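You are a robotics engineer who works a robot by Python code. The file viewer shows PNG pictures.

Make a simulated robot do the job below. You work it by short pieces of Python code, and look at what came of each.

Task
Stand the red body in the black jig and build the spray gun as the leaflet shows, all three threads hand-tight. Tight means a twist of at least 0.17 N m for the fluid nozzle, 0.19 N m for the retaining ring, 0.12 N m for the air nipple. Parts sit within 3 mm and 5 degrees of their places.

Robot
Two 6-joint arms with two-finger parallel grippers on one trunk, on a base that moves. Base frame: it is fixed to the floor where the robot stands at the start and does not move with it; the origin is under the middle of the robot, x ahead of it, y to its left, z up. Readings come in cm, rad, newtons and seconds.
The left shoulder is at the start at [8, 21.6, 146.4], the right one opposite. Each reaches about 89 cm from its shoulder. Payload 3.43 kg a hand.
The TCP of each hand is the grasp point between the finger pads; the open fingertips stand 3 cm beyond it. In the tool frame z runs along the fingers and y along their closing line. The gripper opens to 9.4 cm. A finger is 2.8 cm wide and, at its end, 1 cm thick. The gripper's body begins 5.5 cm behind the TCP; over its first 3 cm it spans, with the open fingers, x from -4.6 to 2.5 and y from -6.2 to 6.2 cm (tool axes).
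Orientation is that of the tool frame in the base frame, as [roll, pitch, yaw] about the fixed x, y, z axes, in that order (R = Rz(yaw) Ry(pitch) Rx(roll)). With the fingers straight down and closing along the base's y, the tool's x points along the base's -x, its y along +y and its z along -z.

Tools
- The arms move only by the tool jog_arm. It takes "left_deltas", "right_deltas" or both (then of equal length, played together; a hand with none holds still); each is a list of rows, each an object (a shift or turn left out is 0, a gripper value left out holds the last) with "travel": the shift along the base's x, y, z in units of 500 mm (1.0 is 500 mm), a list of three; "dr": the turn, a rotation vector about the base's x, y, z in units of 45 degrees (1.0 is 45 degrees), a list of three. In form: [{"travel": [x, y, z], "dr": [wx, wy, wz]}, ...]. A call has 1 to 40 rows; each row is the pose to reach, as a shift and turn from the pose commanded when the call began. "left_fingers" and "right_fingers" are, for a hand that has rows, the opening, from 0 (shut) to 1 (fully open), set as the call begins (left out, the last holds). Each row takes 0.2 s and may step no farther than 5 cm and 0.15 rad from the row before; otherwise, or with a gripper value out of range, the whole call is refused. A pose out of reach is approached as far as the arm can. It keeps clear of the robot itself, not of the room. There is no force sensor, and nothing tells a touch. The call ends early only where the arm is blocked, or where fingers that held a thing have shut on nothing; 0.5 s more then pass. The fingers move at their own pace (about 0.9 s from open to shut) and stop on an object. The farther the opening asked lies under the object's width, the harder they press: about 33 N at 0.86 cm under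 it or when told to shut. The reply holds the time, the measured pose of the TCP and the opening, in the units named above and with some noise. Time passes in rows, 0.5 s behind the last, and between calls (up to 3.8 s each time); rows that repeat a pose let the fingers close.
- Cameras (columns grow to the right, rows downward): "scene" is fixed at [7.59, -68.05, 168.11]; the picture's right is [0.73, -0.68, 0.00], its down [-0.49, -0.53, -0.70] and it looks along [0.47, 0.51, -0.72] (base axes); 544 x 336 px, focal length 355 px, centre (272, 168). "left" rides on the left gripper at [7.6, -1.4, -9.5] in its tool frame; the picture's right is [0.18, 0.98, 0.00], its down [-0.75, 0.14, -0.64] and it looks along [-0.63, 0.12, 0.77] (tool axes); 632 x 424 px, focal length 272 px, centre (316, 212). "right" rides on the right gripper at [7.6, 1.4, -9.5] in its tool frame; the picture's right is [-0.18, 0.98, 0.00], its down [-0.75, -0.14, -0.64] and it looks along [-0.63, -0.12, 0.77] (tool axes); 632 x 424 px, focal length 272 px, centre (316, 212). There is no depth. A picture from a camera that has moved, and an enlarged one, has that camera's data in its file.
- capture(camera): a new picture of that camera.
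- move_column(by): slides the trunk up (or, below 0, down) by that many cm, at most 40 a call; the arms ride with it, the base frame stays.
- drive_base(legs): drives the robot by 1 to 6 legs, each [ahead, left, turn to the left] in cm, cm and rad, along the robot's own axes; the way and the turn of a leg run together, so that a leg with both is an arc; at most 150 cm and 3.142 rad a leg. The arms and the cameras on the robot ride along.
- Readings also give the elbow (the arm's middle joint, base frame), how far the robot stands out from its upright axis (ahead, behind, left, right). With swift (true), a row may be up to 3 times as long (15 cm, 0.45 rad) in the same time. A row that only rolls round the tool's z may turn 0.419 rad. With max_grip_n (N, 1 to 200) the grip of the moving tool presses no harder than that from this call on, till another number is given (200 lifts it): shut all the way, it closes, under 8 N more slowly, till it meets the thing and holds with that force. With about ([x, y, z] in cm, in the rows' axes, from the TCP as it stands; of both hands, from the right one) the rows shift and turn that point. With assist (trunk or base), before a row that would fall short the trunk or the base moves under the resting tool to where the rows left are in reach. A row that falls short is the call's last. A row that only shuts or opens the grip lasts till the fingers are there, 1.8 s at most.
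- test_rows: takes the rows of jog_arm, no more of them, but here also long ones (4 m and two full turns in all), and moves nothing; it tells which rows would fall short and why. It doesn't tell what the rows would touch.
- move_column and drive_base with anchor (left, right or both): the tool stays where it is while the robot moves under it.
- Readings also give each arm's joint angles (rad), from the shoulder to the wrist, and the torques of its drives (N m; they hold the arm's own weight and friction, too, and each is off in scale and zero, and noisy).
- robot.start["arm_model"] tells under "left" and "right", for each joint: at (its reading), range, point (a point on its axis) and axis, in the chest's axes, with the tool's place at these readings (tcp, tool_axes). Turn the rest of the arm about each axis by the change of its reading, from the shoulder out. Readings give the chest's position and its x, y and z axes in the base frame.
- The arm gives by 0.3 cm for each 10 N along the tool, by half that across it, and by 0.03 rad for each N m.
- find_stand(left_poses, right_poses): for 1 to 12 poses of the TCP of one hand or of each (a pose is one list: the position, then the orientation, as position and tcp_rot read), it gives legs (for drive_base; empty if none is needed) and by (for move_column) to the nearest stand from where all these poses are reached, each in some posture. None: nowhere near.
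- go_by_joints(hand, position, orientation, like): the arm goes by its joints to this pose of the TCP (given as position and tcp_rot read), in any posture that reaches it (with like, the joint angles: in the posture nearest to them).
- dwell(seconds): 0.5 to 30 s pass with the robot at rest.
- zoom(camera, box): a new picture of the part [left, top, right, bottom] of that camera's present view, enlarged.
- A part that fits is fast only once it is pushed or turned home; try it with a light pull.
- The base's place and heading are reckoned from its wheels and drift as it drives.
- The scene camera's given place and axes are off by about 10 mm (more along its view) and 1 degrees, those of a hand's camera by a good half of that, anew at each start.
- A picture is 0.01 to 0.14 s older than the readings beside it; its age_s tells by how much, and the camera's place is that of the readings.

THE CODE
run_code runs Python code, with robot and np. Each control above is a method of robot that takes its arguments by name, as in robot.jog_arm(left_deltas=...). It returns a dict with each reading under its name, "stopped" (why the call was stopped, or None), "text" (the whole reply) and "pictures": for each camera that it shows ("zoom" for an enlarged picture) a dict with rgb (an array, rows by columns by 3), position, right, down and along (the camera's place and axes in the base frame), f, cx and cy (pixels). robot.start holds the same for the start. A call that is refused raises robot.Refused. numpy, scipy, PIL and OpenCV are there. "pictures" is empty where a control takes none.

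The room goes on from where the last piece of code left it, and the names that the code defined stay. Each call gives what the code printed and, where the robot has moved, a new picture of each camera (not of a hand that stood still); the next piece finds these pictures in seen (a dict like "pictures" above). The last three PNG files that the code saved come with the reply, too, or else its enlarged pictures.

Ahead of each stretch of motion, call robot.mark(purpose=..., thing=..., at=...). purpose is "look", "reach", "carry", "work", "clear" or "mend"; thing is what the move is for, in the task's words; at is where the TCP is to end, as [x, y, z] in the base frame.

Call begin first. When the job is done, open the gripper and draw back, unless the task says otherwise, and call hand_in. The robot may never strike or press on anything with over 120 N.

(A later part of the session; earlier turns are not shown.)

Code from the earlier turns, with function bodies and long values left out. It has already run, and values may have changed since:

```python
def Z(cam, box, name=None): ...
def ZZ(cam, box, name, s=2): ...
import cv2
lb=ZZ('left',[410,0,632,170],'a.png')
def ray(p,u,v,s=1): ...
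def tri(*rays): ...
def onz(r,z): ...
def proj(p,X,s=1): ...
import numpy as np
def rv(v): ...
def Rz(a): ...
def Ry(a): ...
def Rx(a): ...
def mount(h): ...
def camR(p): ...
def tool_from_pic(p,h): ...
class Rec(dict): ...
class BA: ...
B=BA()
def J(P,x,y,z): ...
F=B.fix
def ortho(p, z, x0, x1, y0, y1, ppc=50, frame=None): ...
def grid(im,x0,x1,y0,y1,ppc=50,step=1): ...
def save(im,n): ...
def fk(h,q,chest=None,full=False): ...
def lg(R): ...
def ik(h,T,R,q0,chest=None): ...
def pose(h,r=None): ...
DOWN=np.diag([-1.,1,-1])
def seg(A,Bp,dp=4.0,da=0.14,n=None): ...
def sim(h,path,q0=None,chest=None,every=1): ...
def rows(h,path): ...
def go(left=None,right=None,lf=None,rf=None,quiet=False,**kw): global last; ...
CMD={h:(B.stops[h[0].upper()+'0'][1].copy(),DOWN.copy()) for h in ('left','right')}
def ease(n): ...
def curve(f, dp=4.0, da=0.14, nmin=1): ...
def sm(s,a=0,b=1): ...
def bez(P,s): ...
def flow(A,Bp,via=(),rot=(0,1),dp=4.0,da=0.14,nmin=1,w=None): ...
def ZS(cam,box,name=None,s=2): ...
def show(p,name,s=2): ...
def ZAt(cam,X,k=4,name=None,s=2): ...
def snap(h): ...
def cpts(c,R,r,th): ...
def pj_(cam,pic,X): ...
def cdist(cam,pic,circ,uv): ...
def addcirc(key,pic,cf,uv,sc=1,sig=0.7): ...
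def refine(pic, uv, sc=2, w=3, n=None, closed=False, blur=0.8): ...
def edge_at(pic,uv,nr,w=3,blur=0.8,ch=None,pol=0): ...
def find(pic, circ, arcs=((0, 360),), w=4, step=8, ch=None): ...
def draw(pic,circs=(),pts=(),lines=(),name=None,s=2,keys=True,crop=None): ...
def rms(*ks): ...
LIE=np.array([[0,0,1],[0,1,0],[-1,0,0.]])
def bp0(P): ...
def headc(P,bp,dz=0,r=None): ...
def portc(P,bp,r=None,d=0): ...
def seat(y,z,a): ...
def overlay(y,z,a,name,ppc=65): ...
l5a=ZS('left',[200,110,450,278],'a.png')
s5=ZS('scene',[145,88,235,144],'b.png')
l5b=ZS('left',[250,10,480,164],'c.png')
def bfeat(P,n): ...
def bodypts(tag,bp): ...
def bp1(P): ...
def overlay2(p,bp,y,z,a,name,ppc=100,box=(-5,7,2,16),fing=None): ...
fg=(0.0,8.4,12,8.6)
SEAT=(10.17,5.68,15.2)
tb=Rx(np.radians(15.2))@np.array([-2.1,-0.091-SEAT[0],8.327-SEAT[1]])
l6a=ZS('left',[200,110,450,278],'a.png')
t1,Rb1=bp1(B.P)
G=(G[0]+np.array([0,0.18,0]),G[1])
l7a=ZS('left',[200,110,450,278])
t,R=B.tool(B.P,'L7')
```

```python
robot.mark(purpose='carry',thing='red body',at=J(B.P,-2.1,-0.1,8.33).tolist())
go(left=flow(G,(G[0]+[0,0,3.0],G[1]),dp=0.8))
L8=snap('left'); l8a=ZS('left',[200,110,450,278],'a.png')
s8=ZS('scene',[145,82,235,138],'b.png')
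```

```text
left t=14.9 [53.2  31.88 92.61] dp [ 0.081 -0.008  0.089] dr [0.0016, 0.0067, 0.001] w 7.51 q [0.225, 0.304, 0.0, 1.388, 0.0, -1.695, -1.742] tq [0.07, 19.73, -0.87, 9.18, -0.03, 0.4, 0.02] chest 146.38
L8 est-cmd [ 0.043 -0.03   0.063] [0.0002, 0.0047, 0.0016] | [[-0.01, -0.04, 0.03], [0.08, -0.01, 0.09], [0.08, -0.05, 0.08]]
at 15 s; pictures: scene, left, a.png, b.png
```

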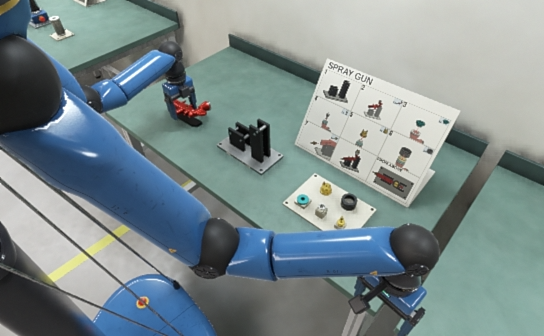

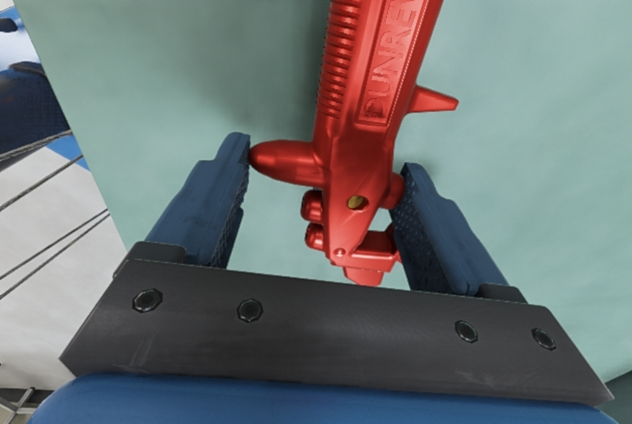

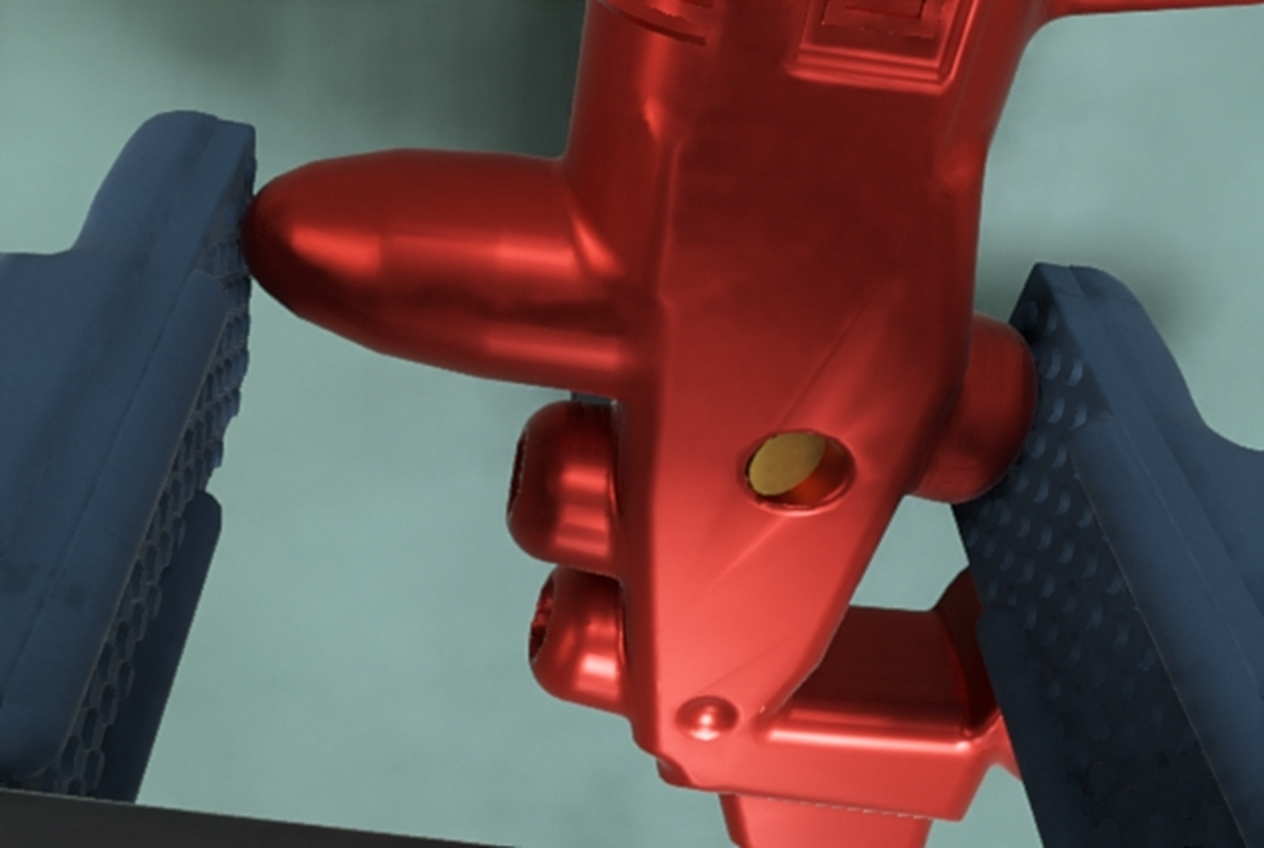

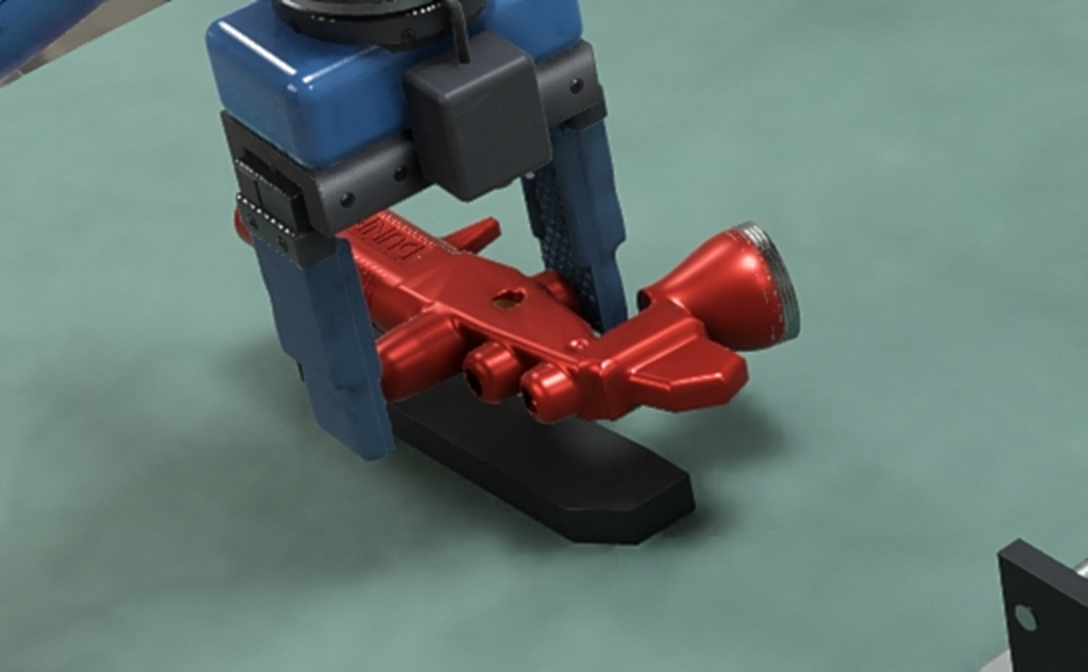

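```python
t,R=B.tool(B.P,'L7'); BH=(R.T@(t1-t),R.T@Rb1)   # body in tool frame
def tool_for(bpose,BH): Rt=bpose[1]@BH[1].T; return bpose[0]-Rt@BH[0],Rt
Hov=tool_for(seat(SEAT[0]+0.5,SEAT[1]+6.3,SEAT[2]),BH)
A=CMD['left']
p=flow(A,Hov,via=[A[0]+[0,0,9],Hov[0]+[-1.5,12,3.0]],rot=(0.08,0.88),dp=3.0,da=0.11)
# clearance of body outline and fingers to jig boxes / table
prof=np.array([(9.9,4.6),(10.4,8.2),(6,5.6),(1.7,6.8),(0,4.4),(-0.7,5.5),(-1.7,7.6),(-3.4,8.6),(-4.3,9),(-5.8,12),(-6.4,13.7),(-4,17.3),(0,17.3),(0.5,4.3),(0.2,2.9),(-2.5,3.4),(-2.2,4.9)])
PB=np.vstack([(np.c_[np.full(len(prof),x),prof-SEAT[:2]])@Rx(-np.radians(SEAT[2])) for x in (-1.1,1.1)])
PT=BH[0]+PB@BH[1].T
def boxd(Pw):
    q=(Pw-B.P['jig'][:3])@Rz(B.P['jig'][3]); out=[]
    for lo,hi in (([-2.3,0.64,0],[2.3,7.2,6.95]),([-2.3,-7.55,0],[2.3,-3.04,13.45]),([-50,-80,-5],[50,80,0.3])):
        out.append(np.linalg.norm(np.maximum(0,np.maximum(np.array(lo)-q,q-np.array(hi))),axis=1).min())
    return np.round(out,1).tolist()
print(len(p),[boxd(T+PT@R.T) for T,R in p])
sim('left',p,every=2)
print(robot.test_rows(left_deltas=rows('left',p))['text'])
```

```text
20 [[13.9, 24.2, 4.1], [13.2, 23.4, 6.2], [12.1, 22.2, 7.3], [11.4, 21.1, 7.7], [10.9, 20.1, 8.0], [10.5, 19.1, 8.1], [10.4, 18.1, 8.2], [10.3, 17.1, 8.4], [10.1, 16.2, 8.5], [9.7, 15.3, 8.6], [8.9, 14.4, 8.8], [7.6, 13.6, 9.0], [6.3, 12.7, 9.2], [5.1, 11.6, 9.4], [4.1, 10.4, 9.6], [3.7, 8.7, 9.9], [3.3, 6.2, 9.9], [2.9, 3.6, 9.6], [2.5, 2.1, 9.2], [2.3, 1.0, 8.9]]
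0 [53.1 31.8 93.7] [ 0.22  0.3   0.    1.43 -0.   -1.73 -1.74] err 0.000 mg 0.28 elb [ 22.  25. 113.] wr [ 53.  32. 114.]
2 [53.6 29.8 97.5] [ 0.19  0.24  0.    1.62  0.03 -1.74 -1.69] err 0.000 mg 0.26 elb [ 20.  24. 112.] wr [ 51.  30. 118.]
4 [54.  27.7 99.1] [ 0.16  0.14  0.    1.79  0.05 -1.59 -1.62] err 0.000 mg 0.41 elb [ 17.  23. 111.] wr [ 47.  28. 118.]
6 [ 54.4  25.6 100.1] [ 0.11  0.03  0.    1.89  0.05 -1.38 -1.55] err 0.000 mg 0.63 elb [ 13.  22. 110.] wr [ 44.  25. 118.]
8 [ 54.9  23.5 100.9] [ 0.05 -0.06  0.    1.93  0.01 -1.12 -1.46] err 0.000 mg 0.63 elb [  9.  22. 110.] wr [ 41.  23. 116.]
10 [ 55.3  21.1 101.4] [-0.04 -0.14  0.    1.92 -0.09 -0.83 -1.31] err 0.000 mg 0.64 elb [  7.  22. 110.] wr [ 39.  20. 113.]
12 [ 55.8  18.5 101.8] [-0.15 -0.18  0.    1.86 -0.38 -0.55 -1.  ] err 0.000 mg 0.71 elb [  5.  22. 110.] wr [ 37.  17. 110.]
14 [ 56.4  15.2 102. ] [-0.28 -0.16  0.    1.72 -1.08 -0.41 -0.26] err 0.000 mg 0.84 elb [  6.  22. 110.] wr [ 36.  13. 106.]
16 [ 57.3  10.1 101.8] [-0.44 -0.08  0.    1.51 -1.76 -0.56  0.44] err 0.000 mg 1.05 elb [  9.  21. 110.] wr [ 37.   8. 102.]
18 [ 58.    5.1 101. ] [-0.56  0.02  0.    1.38 -1.79 -0.69  0.49] err 0.000 mg 1.08 elb [ 12.  19. 110.] wr [ 38.   3. 101.]
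19 [ 58.1   3.9 100.7] [-0.59  0.04  0.    1.34 -1.79 -0.72  0.5 ] err 0.000 mg 1.07 elb [ 12.  19. 110.] wr [ 38.   2. 101.]
every row is in reach
at 15 s; pictures: scene
```

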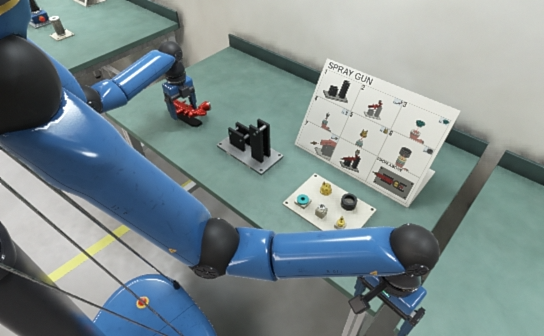

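```python
p=flow(A,Hov,via=[A[0]+[0,0,9],Hov[0]+[-1.5,12,3.0]],rot=(0.08,0.88),dp=2.2,da=0.095)
go(left=p)
L9=snap('left'); l9a=ZS('left',[200,110,450,278]); show(L9,'a.png',3)
s9=ZS('scene',[195,80,295,160],'b.png',3)
```

```text
left t=20.2 [ 57.99   4.01 100.8 ] dp [-0.146  0.064  0.05 ] dr [0.0028, 0.0043, -0.0029] w 7.52 q [-0.59, 0.037, 0.0, 1.349, -1.784, -0.717, 0.492] tq [-0.17, 13.99, -0.88, 10.87, -1.61, -0.17, -0.01] chest 146.38
L9 est-cmd [-0.093  0.097  0.044] [0.0022, 0.003, -0.0031] | [[-0.02, 0.21, 0.02], [-0.15, 0.06, 0.05], [-0.12, -0.06, 0.08]]
at 20 s; pictures: scene, left, a.png, b.png
```

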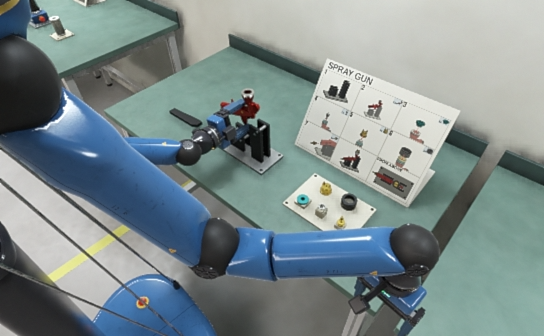

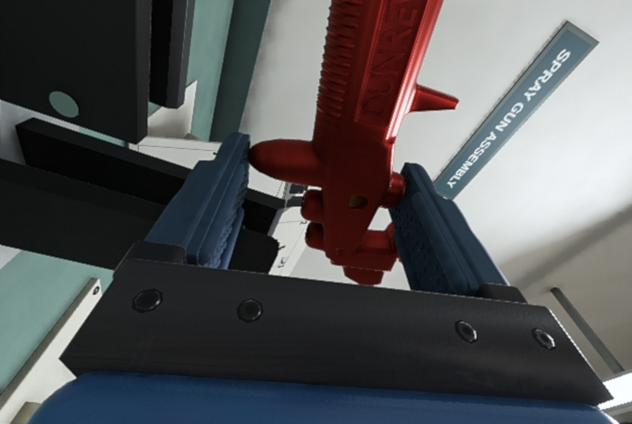

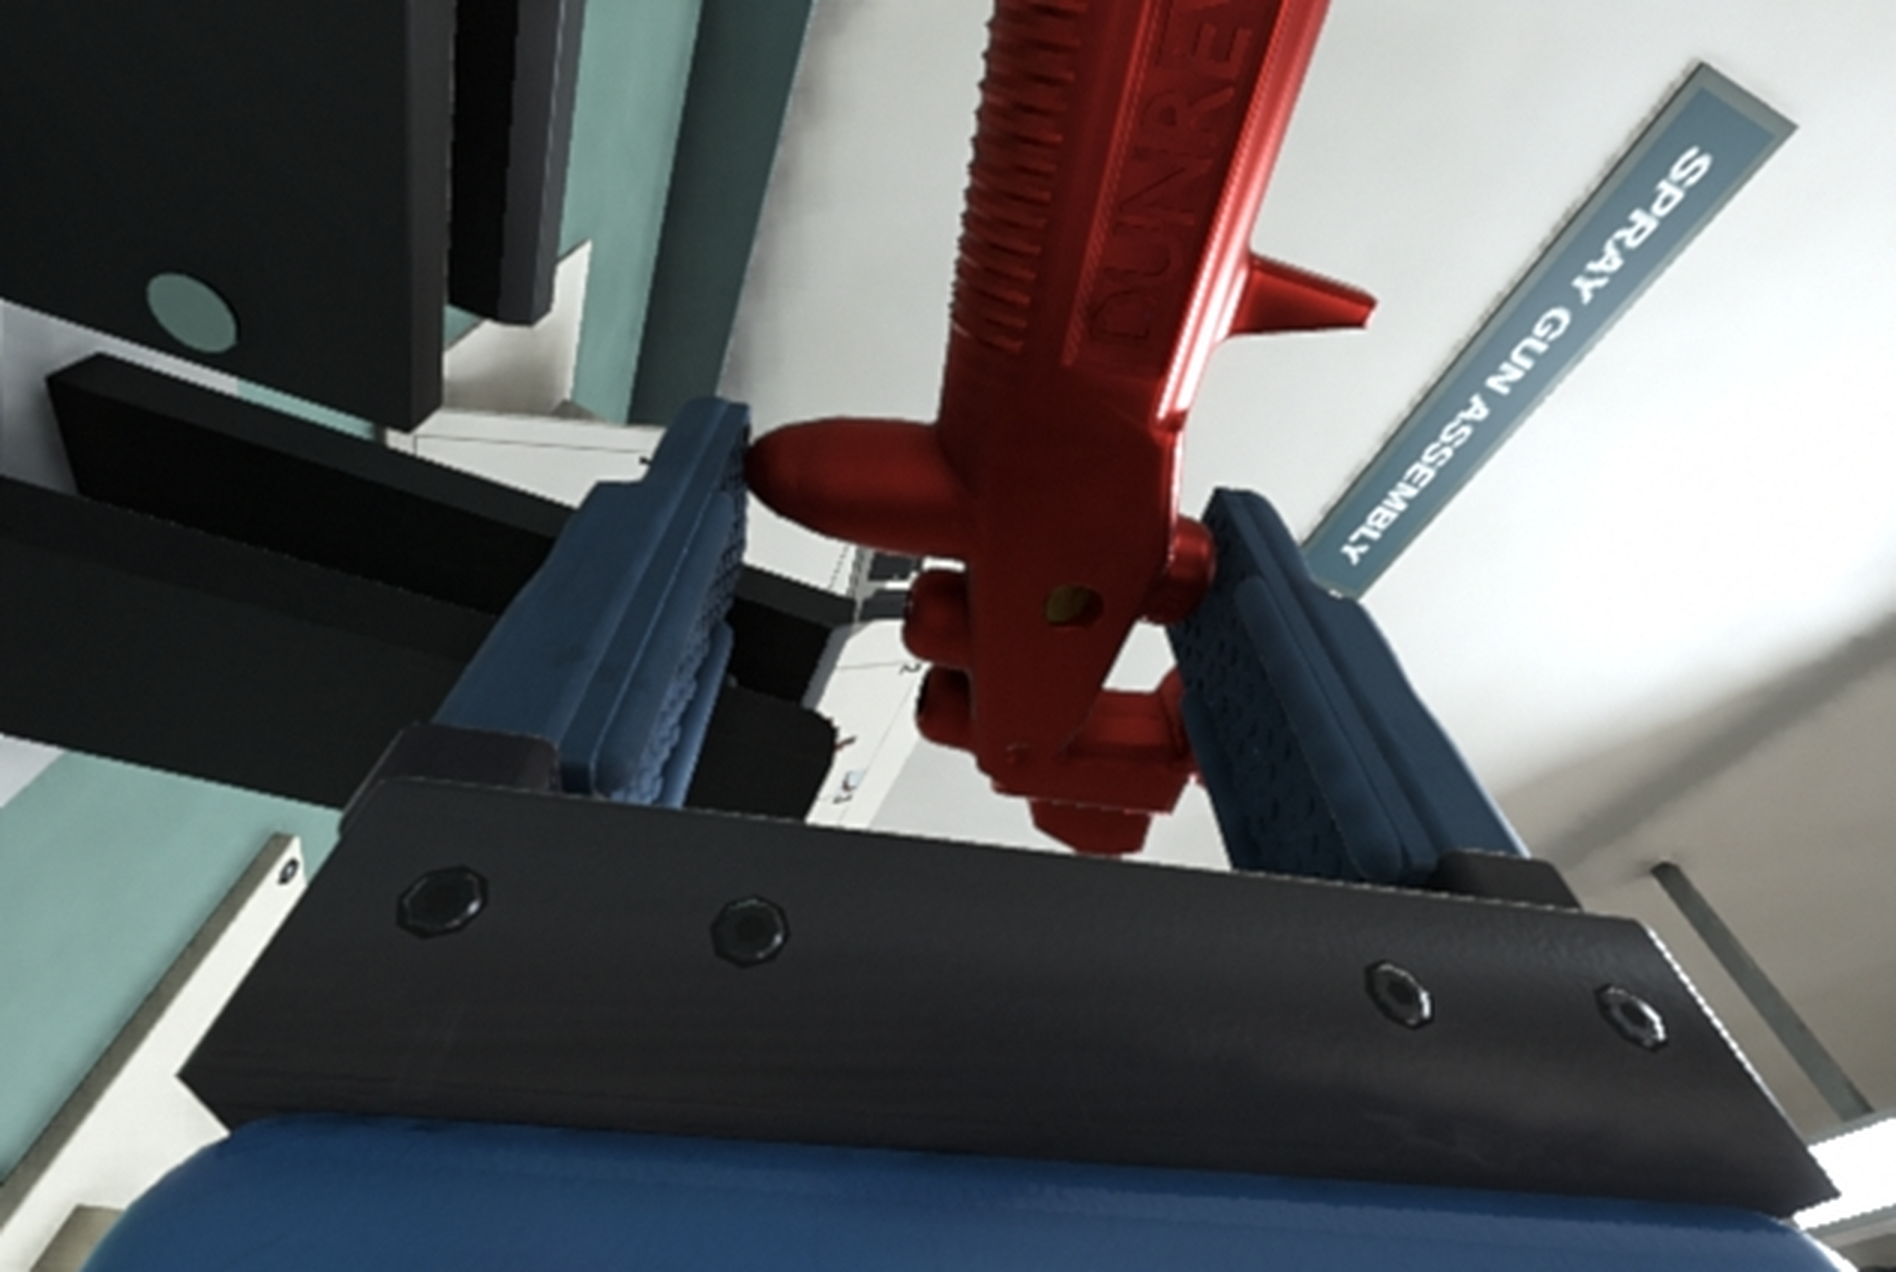

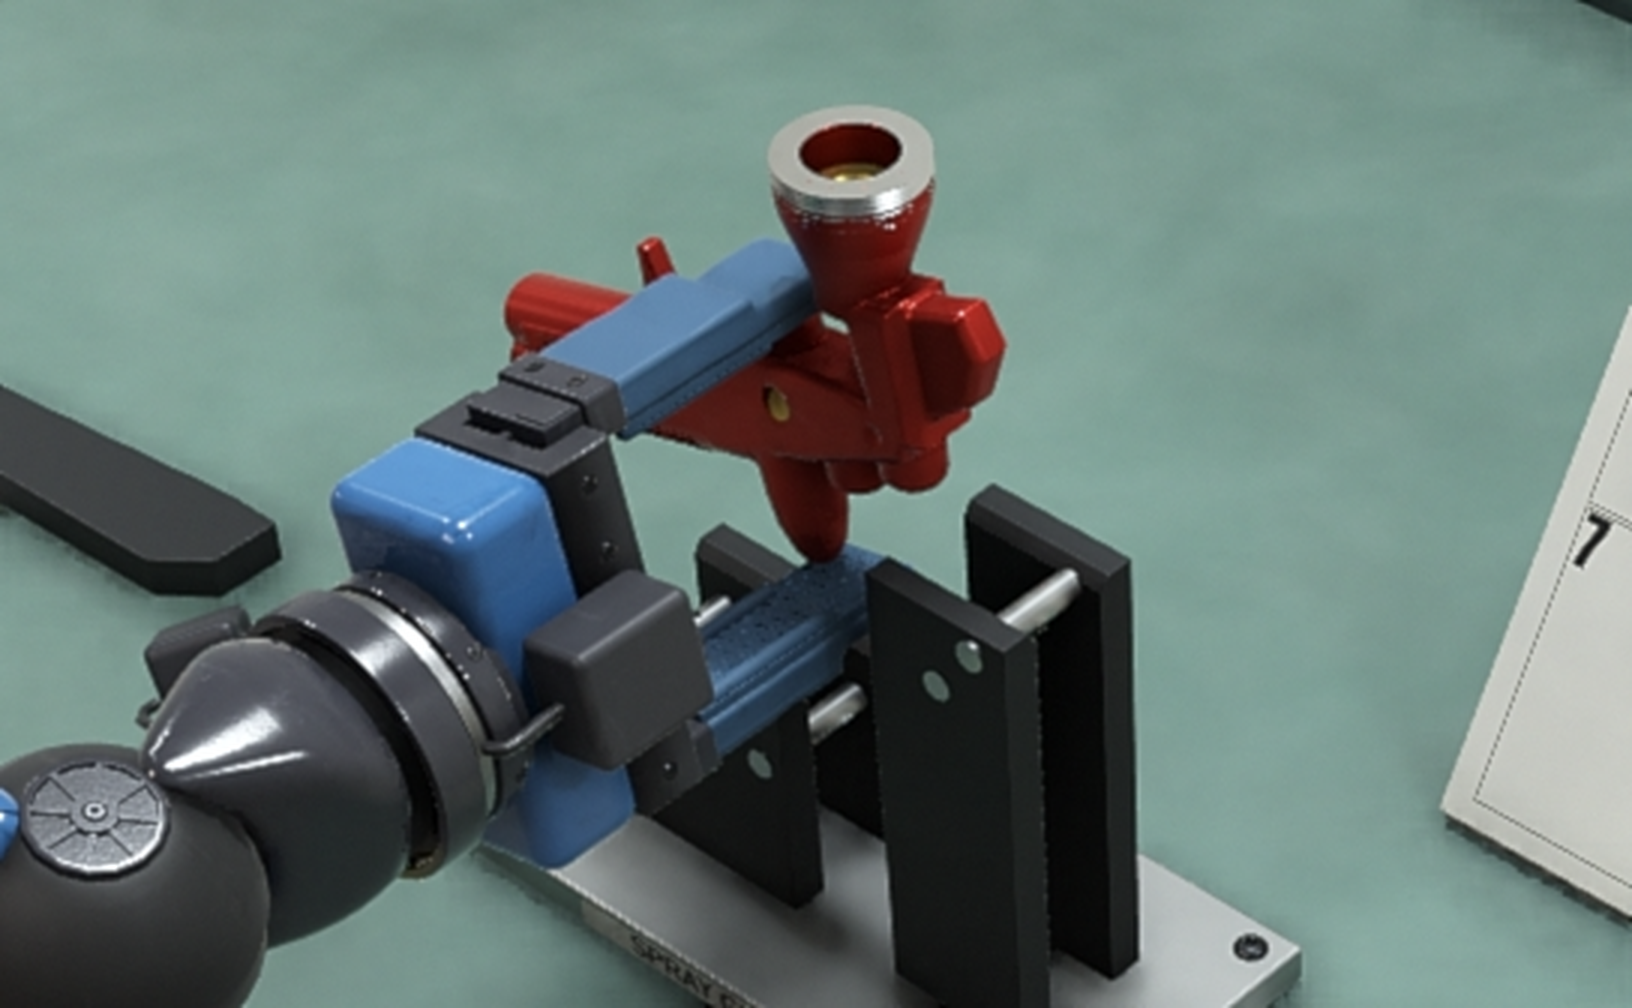

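```python
for n,uv in dict(pin1N=(193,313),sNoRT=(411,433),sFoRT=(549,310),tFoLB=(99,353),tFiLB=(47,377),tFoLT=(856,600)).items():
    print(n,proj(F(L9),B.X(n),3),uv); B.add(L9,3,n,*uv,sig=2)
for n,uv in dict(b4=(588,484),b3=(608,549),b1=(671,768)).items():
    print(n,proj(F(s9),B.X(n,'L9'),3),uv); B.add(s9,3,n,*uv,sig=2,on='L9')
B.par('bh',np.zeros(6),[0.06]*3+[0.01]*3)
def bph(P,stop):
    t,R=B.tool(P,stop); d=P['bh']; Q=rv(d[3:]); return t+R@(Q@BH[0]+d[:3]),R@Q@BH[1]
bodypts('_9',lambda P:bph(P,'L9')); bodypts('_8',lambda P:bph(P,'L8'))
B.add(L9,3,'hole_9',1074,606,sig=2);B.add(L9,3,'rivet_9',1017,752,sig=2.5); B.add(s9,3,'hole_9',776,402,sig=2.5)
B.add(l8a,2,'hole_8',799,469,sig=2.5);B.add(l8a,2,'rivet_8',707,718,sig=3)
B.par('bore',[1.15])
hb=lambda P:headc(P,bph(P,'L9'),0,P['bore'][0]); ho=lambda P:headc(P,bph(P,'L9'))
addcirc('s9bore',s9,hb,find(s9,hb(B.P),w=4,step=15)); addcirc('s9h',s9,ho,find(s9,ho(B.P),[(185,355)],w=4,step=15))
B.solve(); B.show('bh','bg','bore','jig','js','jt','pins','n_L9','left_t','left_r'); rms()
def injig(bp):
    Rj=Rz(B.P['jig'][3]); R=Rj.T@bp[1]; t=Rj.T@(bp[0]-B.P['jig'][:3]); h=Rj.T@(headc(B.P,bp)[0]-B.P['jig'][:3])
    print('port',t,'head',h,'rot deg',np.degrees(lg(R@Rx(np.radians(SEAT[2])))))
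injig(bph(B.P,'L9'))
draw(s9,name='a.png',s=3,crop=(500,50,1200,700));
```

```text
pin1N [[157.632 307.985]] (193, 313)
sNoRT [[378.029 433.494]] (411, 433)
sFoRT [[531.178 306.761]] (549, 310)
tFoLB [[ 72.65  351.588]] (99, 353)
tFiLB [[ 17.117 376.341]] (47, 377)
tFoLT [[845.959 601.694]] (856, 600)
b4 [[593.864 472.708]] (588, 484)
b3 [[612.74  539.743]] (608, 549)
b1 [[674.524 759.151]] (671, 768)
cost 123.6 nobs 250 it 11
bh [0.0063, 0.0653, -0.0379, -0.0049, -0.0, 0.0038] +- [0.0353, 0.0369, 0.0394, 0.0069, 0.0081, 0.0061]
bg [-14.78, 8.104, 0.2488, 1.8795, 0.6534] +- [0.0451, 0.0482, 0.0132, 0.0198, 0.0067]
bore [1.1363] +- [0.0239]
jig [60.2144, 3.7046, 86.2723, 0.1111] +- [0.0244, 0.0279, 0.0321, 0.0012]
js [2.2684, 1.2066, 7.176, 0.6476, 6.9526] +- [0.0104, 0.0195, 0.024, 0.0239, 0.021]
jt [2.2517, 1.2106, -3.0387, -7.5504, 13.4301] +- [0.0127, 0.0157, 0.0253, 0.0255, 0.0318]
pins [6.1483, 5.2329, 1.3266, 4.8341, -5.2657, 11.1368, -6.4, 12.6748] +- [0.0322, 0.0497, 0.0287, 0.0253, 0.0646, 0.0706, 0.0639, 0.0697]
n_L9 [-0.0374, -0.005, -0.0293, -0.0002, 0.0003, -0.0] +- [0.029, 0.0242, 0.031, 0.0009, 0.0009, 0.001]
left_t [-0.4684, -0.3916, 0.3074] +- [0.021, 0.0099, 0.0288]
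left_r [0.0079, 0.0013, 0.0009] +- [0.0014, 0.0009, 0.0008]
port1 14 rms px 0.58 | h1 10 rms px 0.33 | h0 8 rms px 0.66 | hs 7 rms px 1.08 | port2 24 rms px 0.78 | s9bore 24 rms px 0.28 | s9h 11 rms px 0.11 | 
port [-0.125 10.823 11.946] head [-0.177 -1.386 23.567] rot deg [ 0.35  -0.105 -0.146]
at 20 s; pictures: a.png
```

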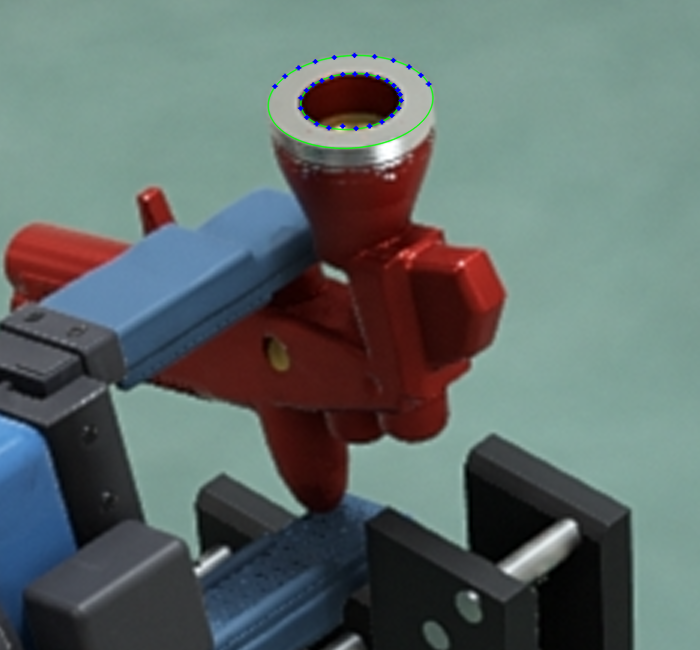

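```python
B.prior['tip']=(np.array([1.35,3.0,4.72]),np.array([0.2,0.25,0.05])); B.solve(); B.show('tip','scr','jig','left_t')
def move_for(h,cur,des,frac=1):
    # command that takes a held frame from cur (measured) to des
    Q=rv(lg(des[1]@cur[1].T)*frac); t,R=CMD[h]; return des[0]+Q@(t-cur[0]),Q@R
cur=bph(B.P,'L9'); injig(cur)
T=move_for('left',cur,seat(10.0,SEAT[1]+2.5,15.1))
A=CMD['left']
p=curve(lambda s:(np.r_[A[0][:2]+(T[0]-A[0])[:2]*sm(s,0,0.42),A[0][2]+(T[0]-A[0])[2]*s],rv(lg(T[1]@A[1].T)*sm(s,0,0.4))@A[1]),dp=0.55)
go(left=p)
L10=snap('left'); injig(bph(B.P,'L10'))
draw(L10,pts=[B.X(n) for n in ('pin1N','sNoRT','sFoRT','tFoLB','tFiLB','tFoLT','tNoLB','tNoRB','sNoRB','tNoLT','scrNR')],name='a.png',s=3)
s10=ZS('scene',[195,85,295,165],'b.png',2)
```

```text
cost 122.4 nobs 250 it 5
tip [1.3552, 2.8298, 4.7681] +- [0.013, 0.0394, 0.0164]
scr [2.4354, 2.1488, 3.9198, -6.5341] +- [0.0189, 0.0072, 0.0102, 0.0296]
jig [60.2126, 3.7062, 86.2986, 0.111] +- [0.0245, 0.0279, 0.0337, 0.0012]
left_t [-0.4698, -0.3918, 0.275] +- [0.0214, 0.0099, 0.0305]
port [-0.108 10.816 11.949] head [-0.182 -1.393 23.57 ] rot deg [ 0.353 -0.176 -0.181]
left t=22.3 [58.19  3.14 96.98] dp [-0.184 -0.017 -0.052] dr [-0.0002, -0.001, 0.0013] w 7.52 q [-0.607, 0.103, 0.0, 1.147, -1.913, -0.777, 0.682] tq [-0.4, 15.73, -0.72, 10.32, -1.47, -0.47, -0.06] chest 146.39
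L10 est-cmd [-0.084  0.017 -0.025] [-0.0007, 0.0004, 0.0009] | [[0.03, 0.03, -0.1], [-0.18, -0.02, -0.05], [-0.11, 0.06, 0.17]]
port [-0.021  9.917  8.093] head [-0.001 -2.206 19.804] rot deg [-0.069 -0.14   0.227]
at 22 s; pictures: scene, left, a.png, b.png
```

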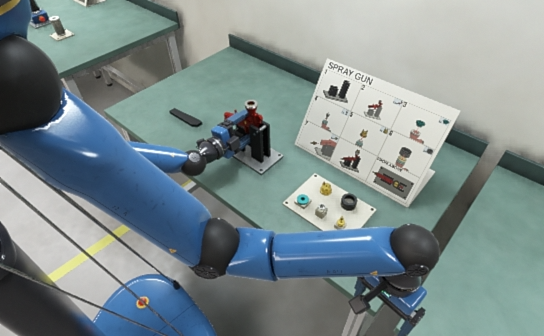

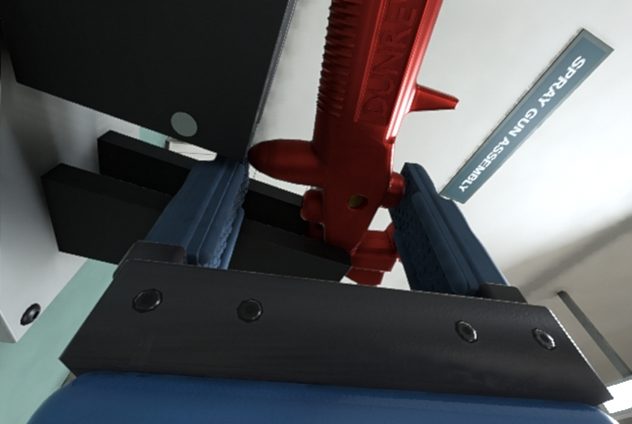

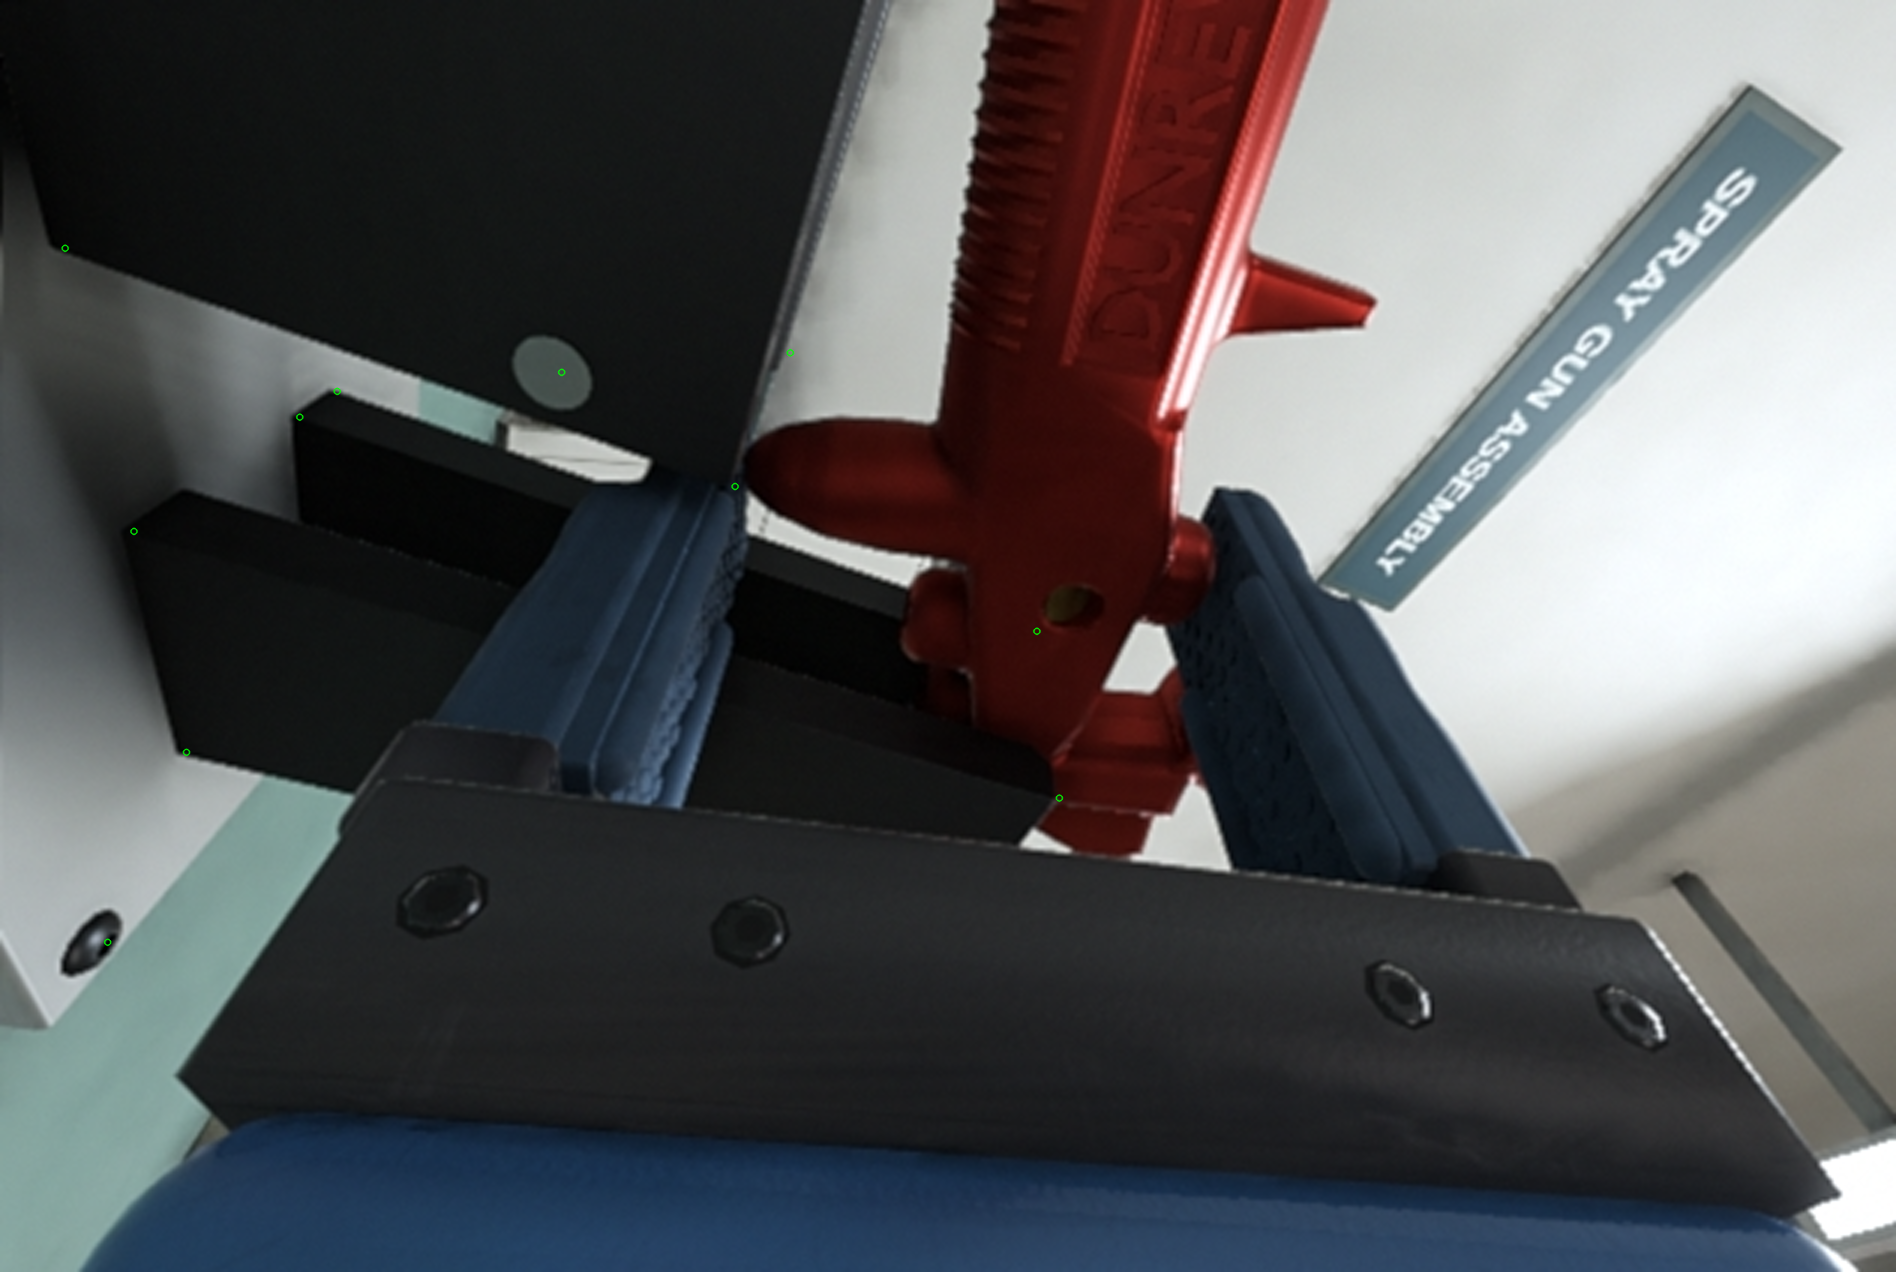

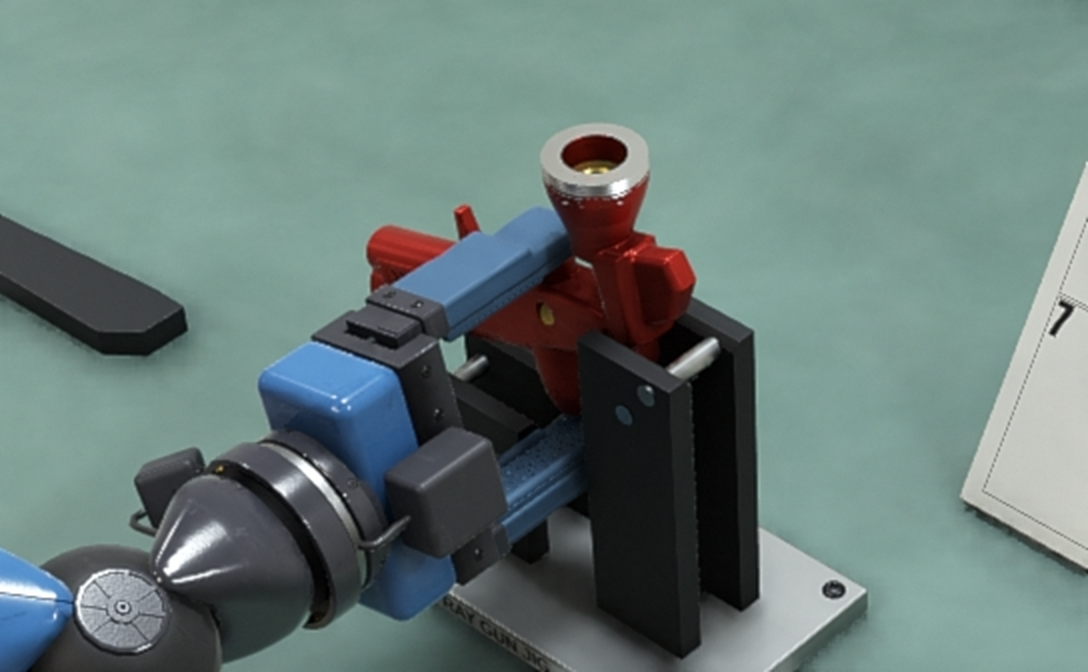

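```python
for n,uv in dict(pin1N=(552,373),tFoLB=(331,390),tFiLB=(292,417),tNoLB=(123,530),tNoRB=(177,753),sNoRB=(52,247),tNiLB=(185,489)).items(): B.add(L10,3,n,*uv,sig=2)
for n,uv in dict(b4=(426,371),b3=(438,414),b1=(479,554)).items(): B.add(s10,2,n,*uv,sig=1.5,on='L10')
hb10=lambda P:headc(P,bph(P,'L10'),0,P['bore'][0]); addcirc('s10bore',s10,hb10,find(s10,hb10(B.P),w=4,step=15))
B.solve(); B.show('n_L10','jig'); cur=bph(B.P,'L10'); injig(cur)
T1=move_for('left',cur,seat(10.12,SEAT[1]+0.7,15.1),0.5); T2=move_for('left',cur,seat(10.17,SEAT[1]-0.1,15.1),0.5)
p=flow(CMD['left'],T2,via=[T1[0]+[0,0.02,0.4]],dp=0.35)
go(left=p)
L11=snap('left'); injig(bph(B.P,'L11'))
draw(L11,pts=[B.X(n) for n in ('pin1N','sNoRT','tFoLB','tFiLB','tNoLB','tNoRB','sNoRB','tNoLT','scrNR')],name='a.png',s=3)
s11=ZS('scene',[195,85,295,165],'b.png',2)
```

```text
cost 130.5 nobs 270 it 5
n_L10 [0.0218, 0.0131, 0.041, -0.0004, 0.0002, 0.0] +- [0.0257, 0.0208, 0.0247, 0.0009, 0.0009, 0.001]
jig [60.2179, 3.7061, 86.2648, 0.1111] +- [0.0219, 0.0262, 0.0265, 0.0011]
port [0.001 9.931 8.15 ] head [ 0.055 -2.176 19.869] rot deg [-0.121  0.007  0.249]
left t=24.6 [58.27  3.47 94.53] dp [-0.055  0.079  0.088] dr [-0.001, -0.0021, 0.0057] w 7.52 q [-0.6, 0.141, 0.0, 1.004, -2.012, -0.812, 0.819] tq [-0.27, 15.86, -0.61, 8.96, -1.37, -0.33, 0.09] chest 146.37
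L11 est-cmd [-0.094  0.132  0.127] [-0.0003, -0.0023, 0.0045] | [[-0.12, 0.2, 0.19], [-0.05, 0.08, 0.09], [-0.11, 0.09, 0.08]]
port [-0.05  10.283  5.701] head [-0.015 -1.852 17.392] rot deg [ 0.012 -0.168  0.33 ]
at 25 s; pictures: scene, left, a.png, b.png
```

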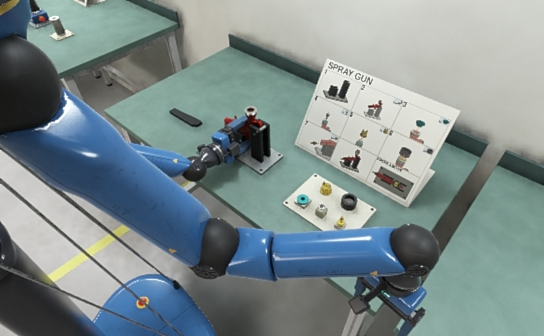

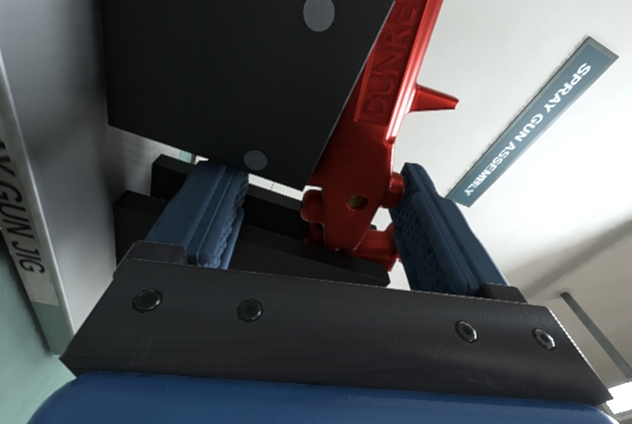

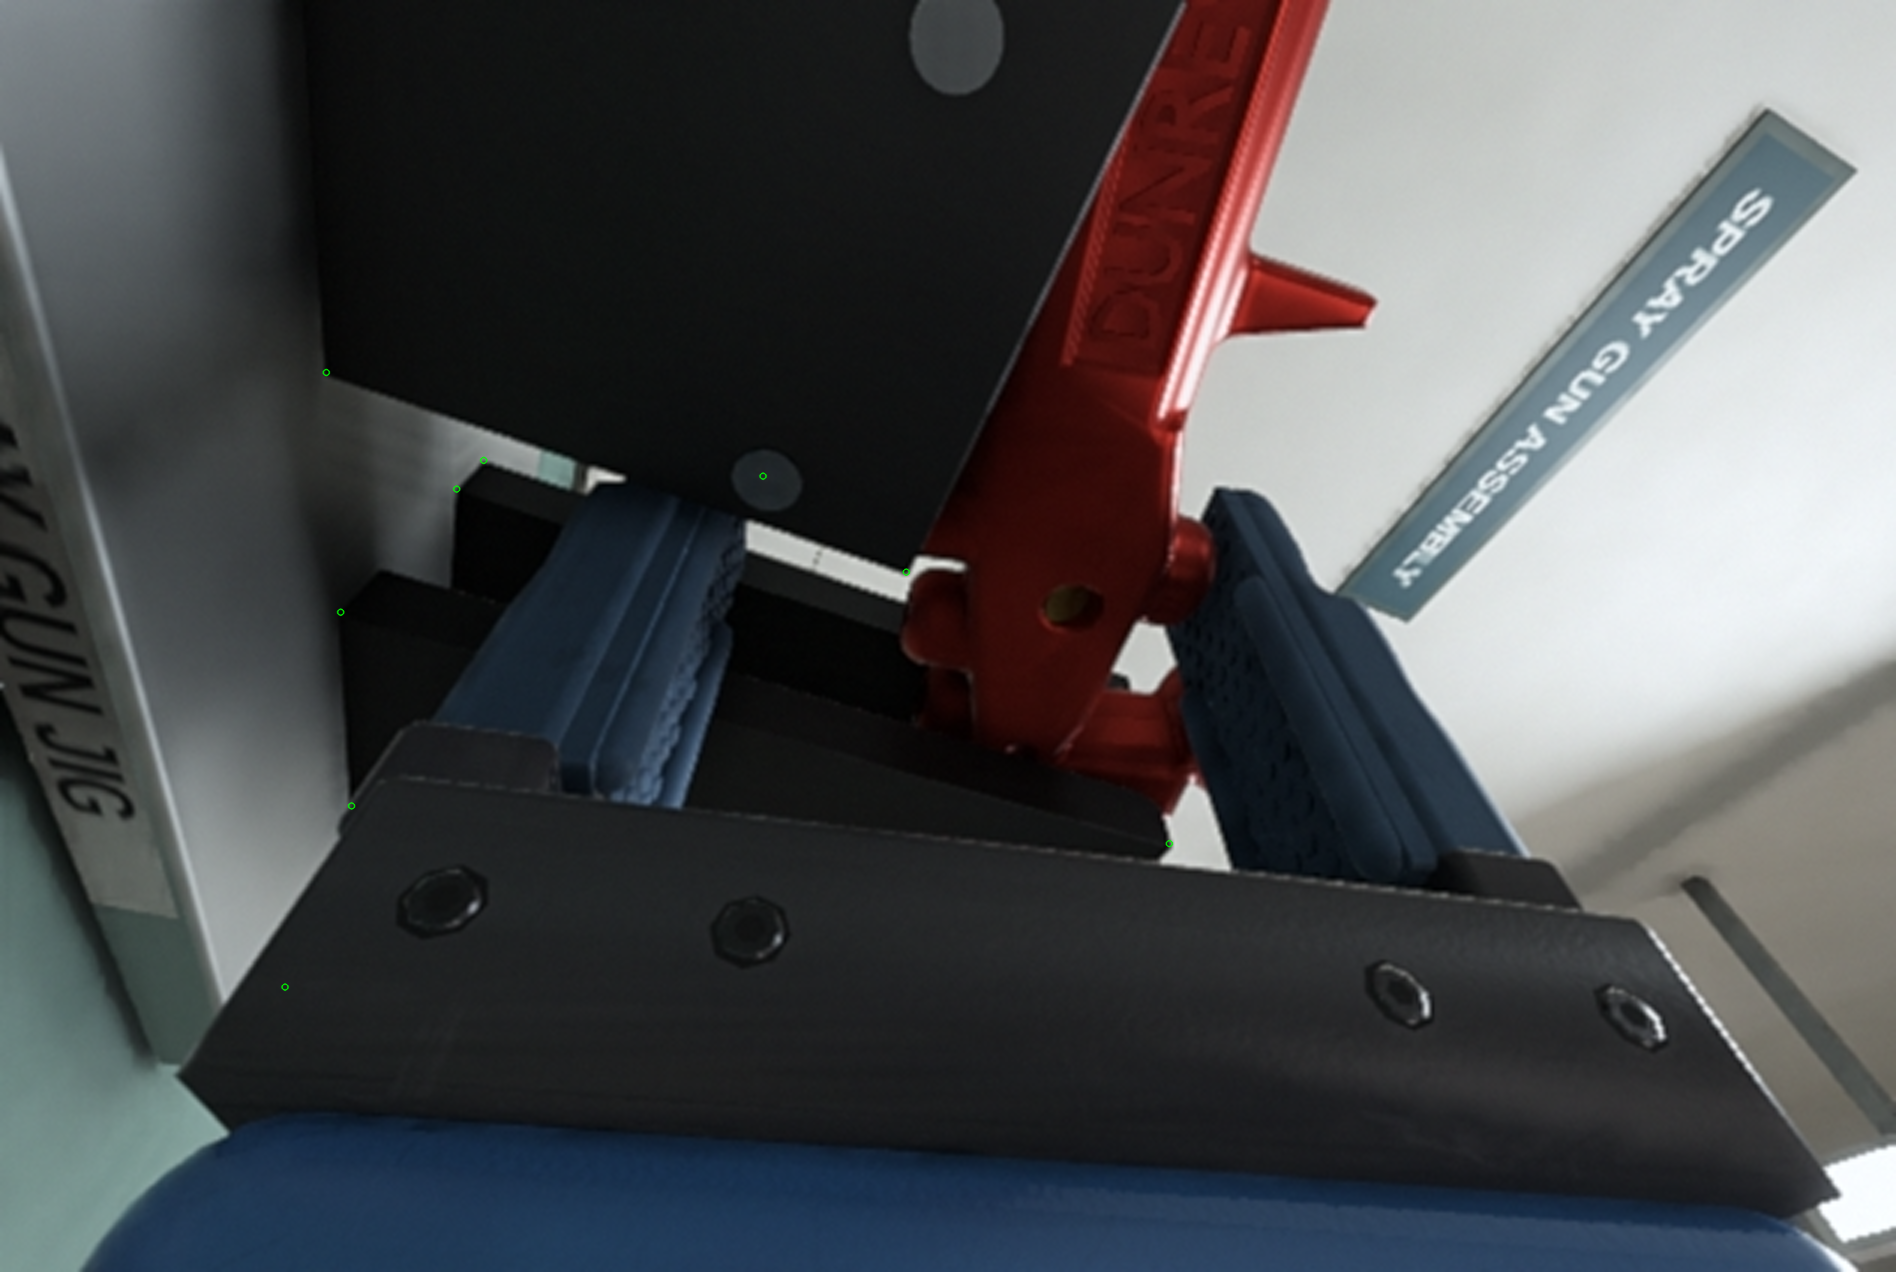

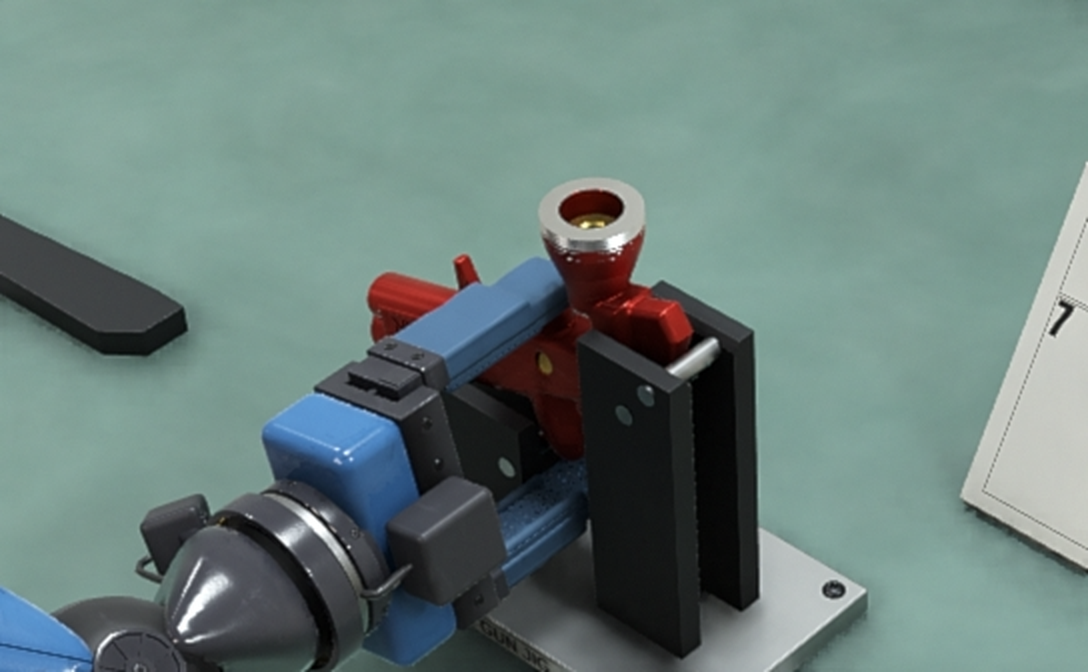

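```python
for n,uv in dict(pin1N=(767,480),pin0N=(957,38),sNoRT=(909,573),tNoLB=(341,612),tNiLB=(383,571),tFoLB=(485,461)).items(): B.add(L11,3,n,*uv,sig=2)
for n,uv in dict(b4=(428,423),b3=(439,464),b1=(479,601)).items(): B.add(s11,2,n,*uv,sig=1.5,on='L11')
robot.mark(purpose='work',thing='red body',at=(CMD['left'][0]+[0,0,-0.2]).tolist())
A=CMD['left']; go(left=seg(A,(A[0]+[0,-0.04,-0.22],A[1]),n=2))
L12=snap('left'); s12=ZS('scene',[195,85,295,165])
def track(p0,p1,uv,sc=1,h=14):
    u,v=(np.array(uv)+.5)/sc-.5
    g0=cv2.cvtColor(p0['rgb'],cv2.COLOR_RGB2GRAY); g1=cv2.cvtColor(p1['rgb'],cv2.COLOR_RGB2GRAY)
    q,s_,e=cv2.calcOpticalFlowPyrLK(g0,g1,np.float32([[[u,v]]]),None,winSize=(2*h+1,2*h+1),maxLevel=2)
    return (q[0,0]+.5)*sc-.5
print('pin',track(L11,L12,(767,480),3,16)-(767,480),'hole',track(L11,L12,(1074,606),3)-(1074,606),'trig',track(L11,L12,(1370,310),3)-(1370,310),'head(scene,2x px, 0.026cm each)',track(s11,s12,(592,210),2,30)-(592,210),'handle',track(s11,s12,(385,290),2,14)-(385,290))
```

```text
left t=25.0 [58.27  3.45 94.5 ] dp [-0.055  0.099  0.278] dr [0.0053, -0.0043, 0.0063] w 7.51 q [-0.6, 0.147, 0.0, 0.991, -2.019, -0.817, 0.822] tq [-0.51, 14.78, -0.71, 7.86, -0.69, 0.04, 0.28] chest 146.46
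L12 est-cmd [-0.095  0.148  0.316] [0.0057, -0.0042, 0.0054] | [[-0.11, 0.23, 0.37], [-0.05, 0.1, 0.28], [-0.14, 0.08, 0.29]]
pin [0.621 1.031] hole [0.149 0.215] trig [0.373 0.077] head(scene,2x px, 0.026cm each) [0.628 1.141] handle [-0.022 -0.083]
at 25 s; pictures: scene, 091_zoom.png
```

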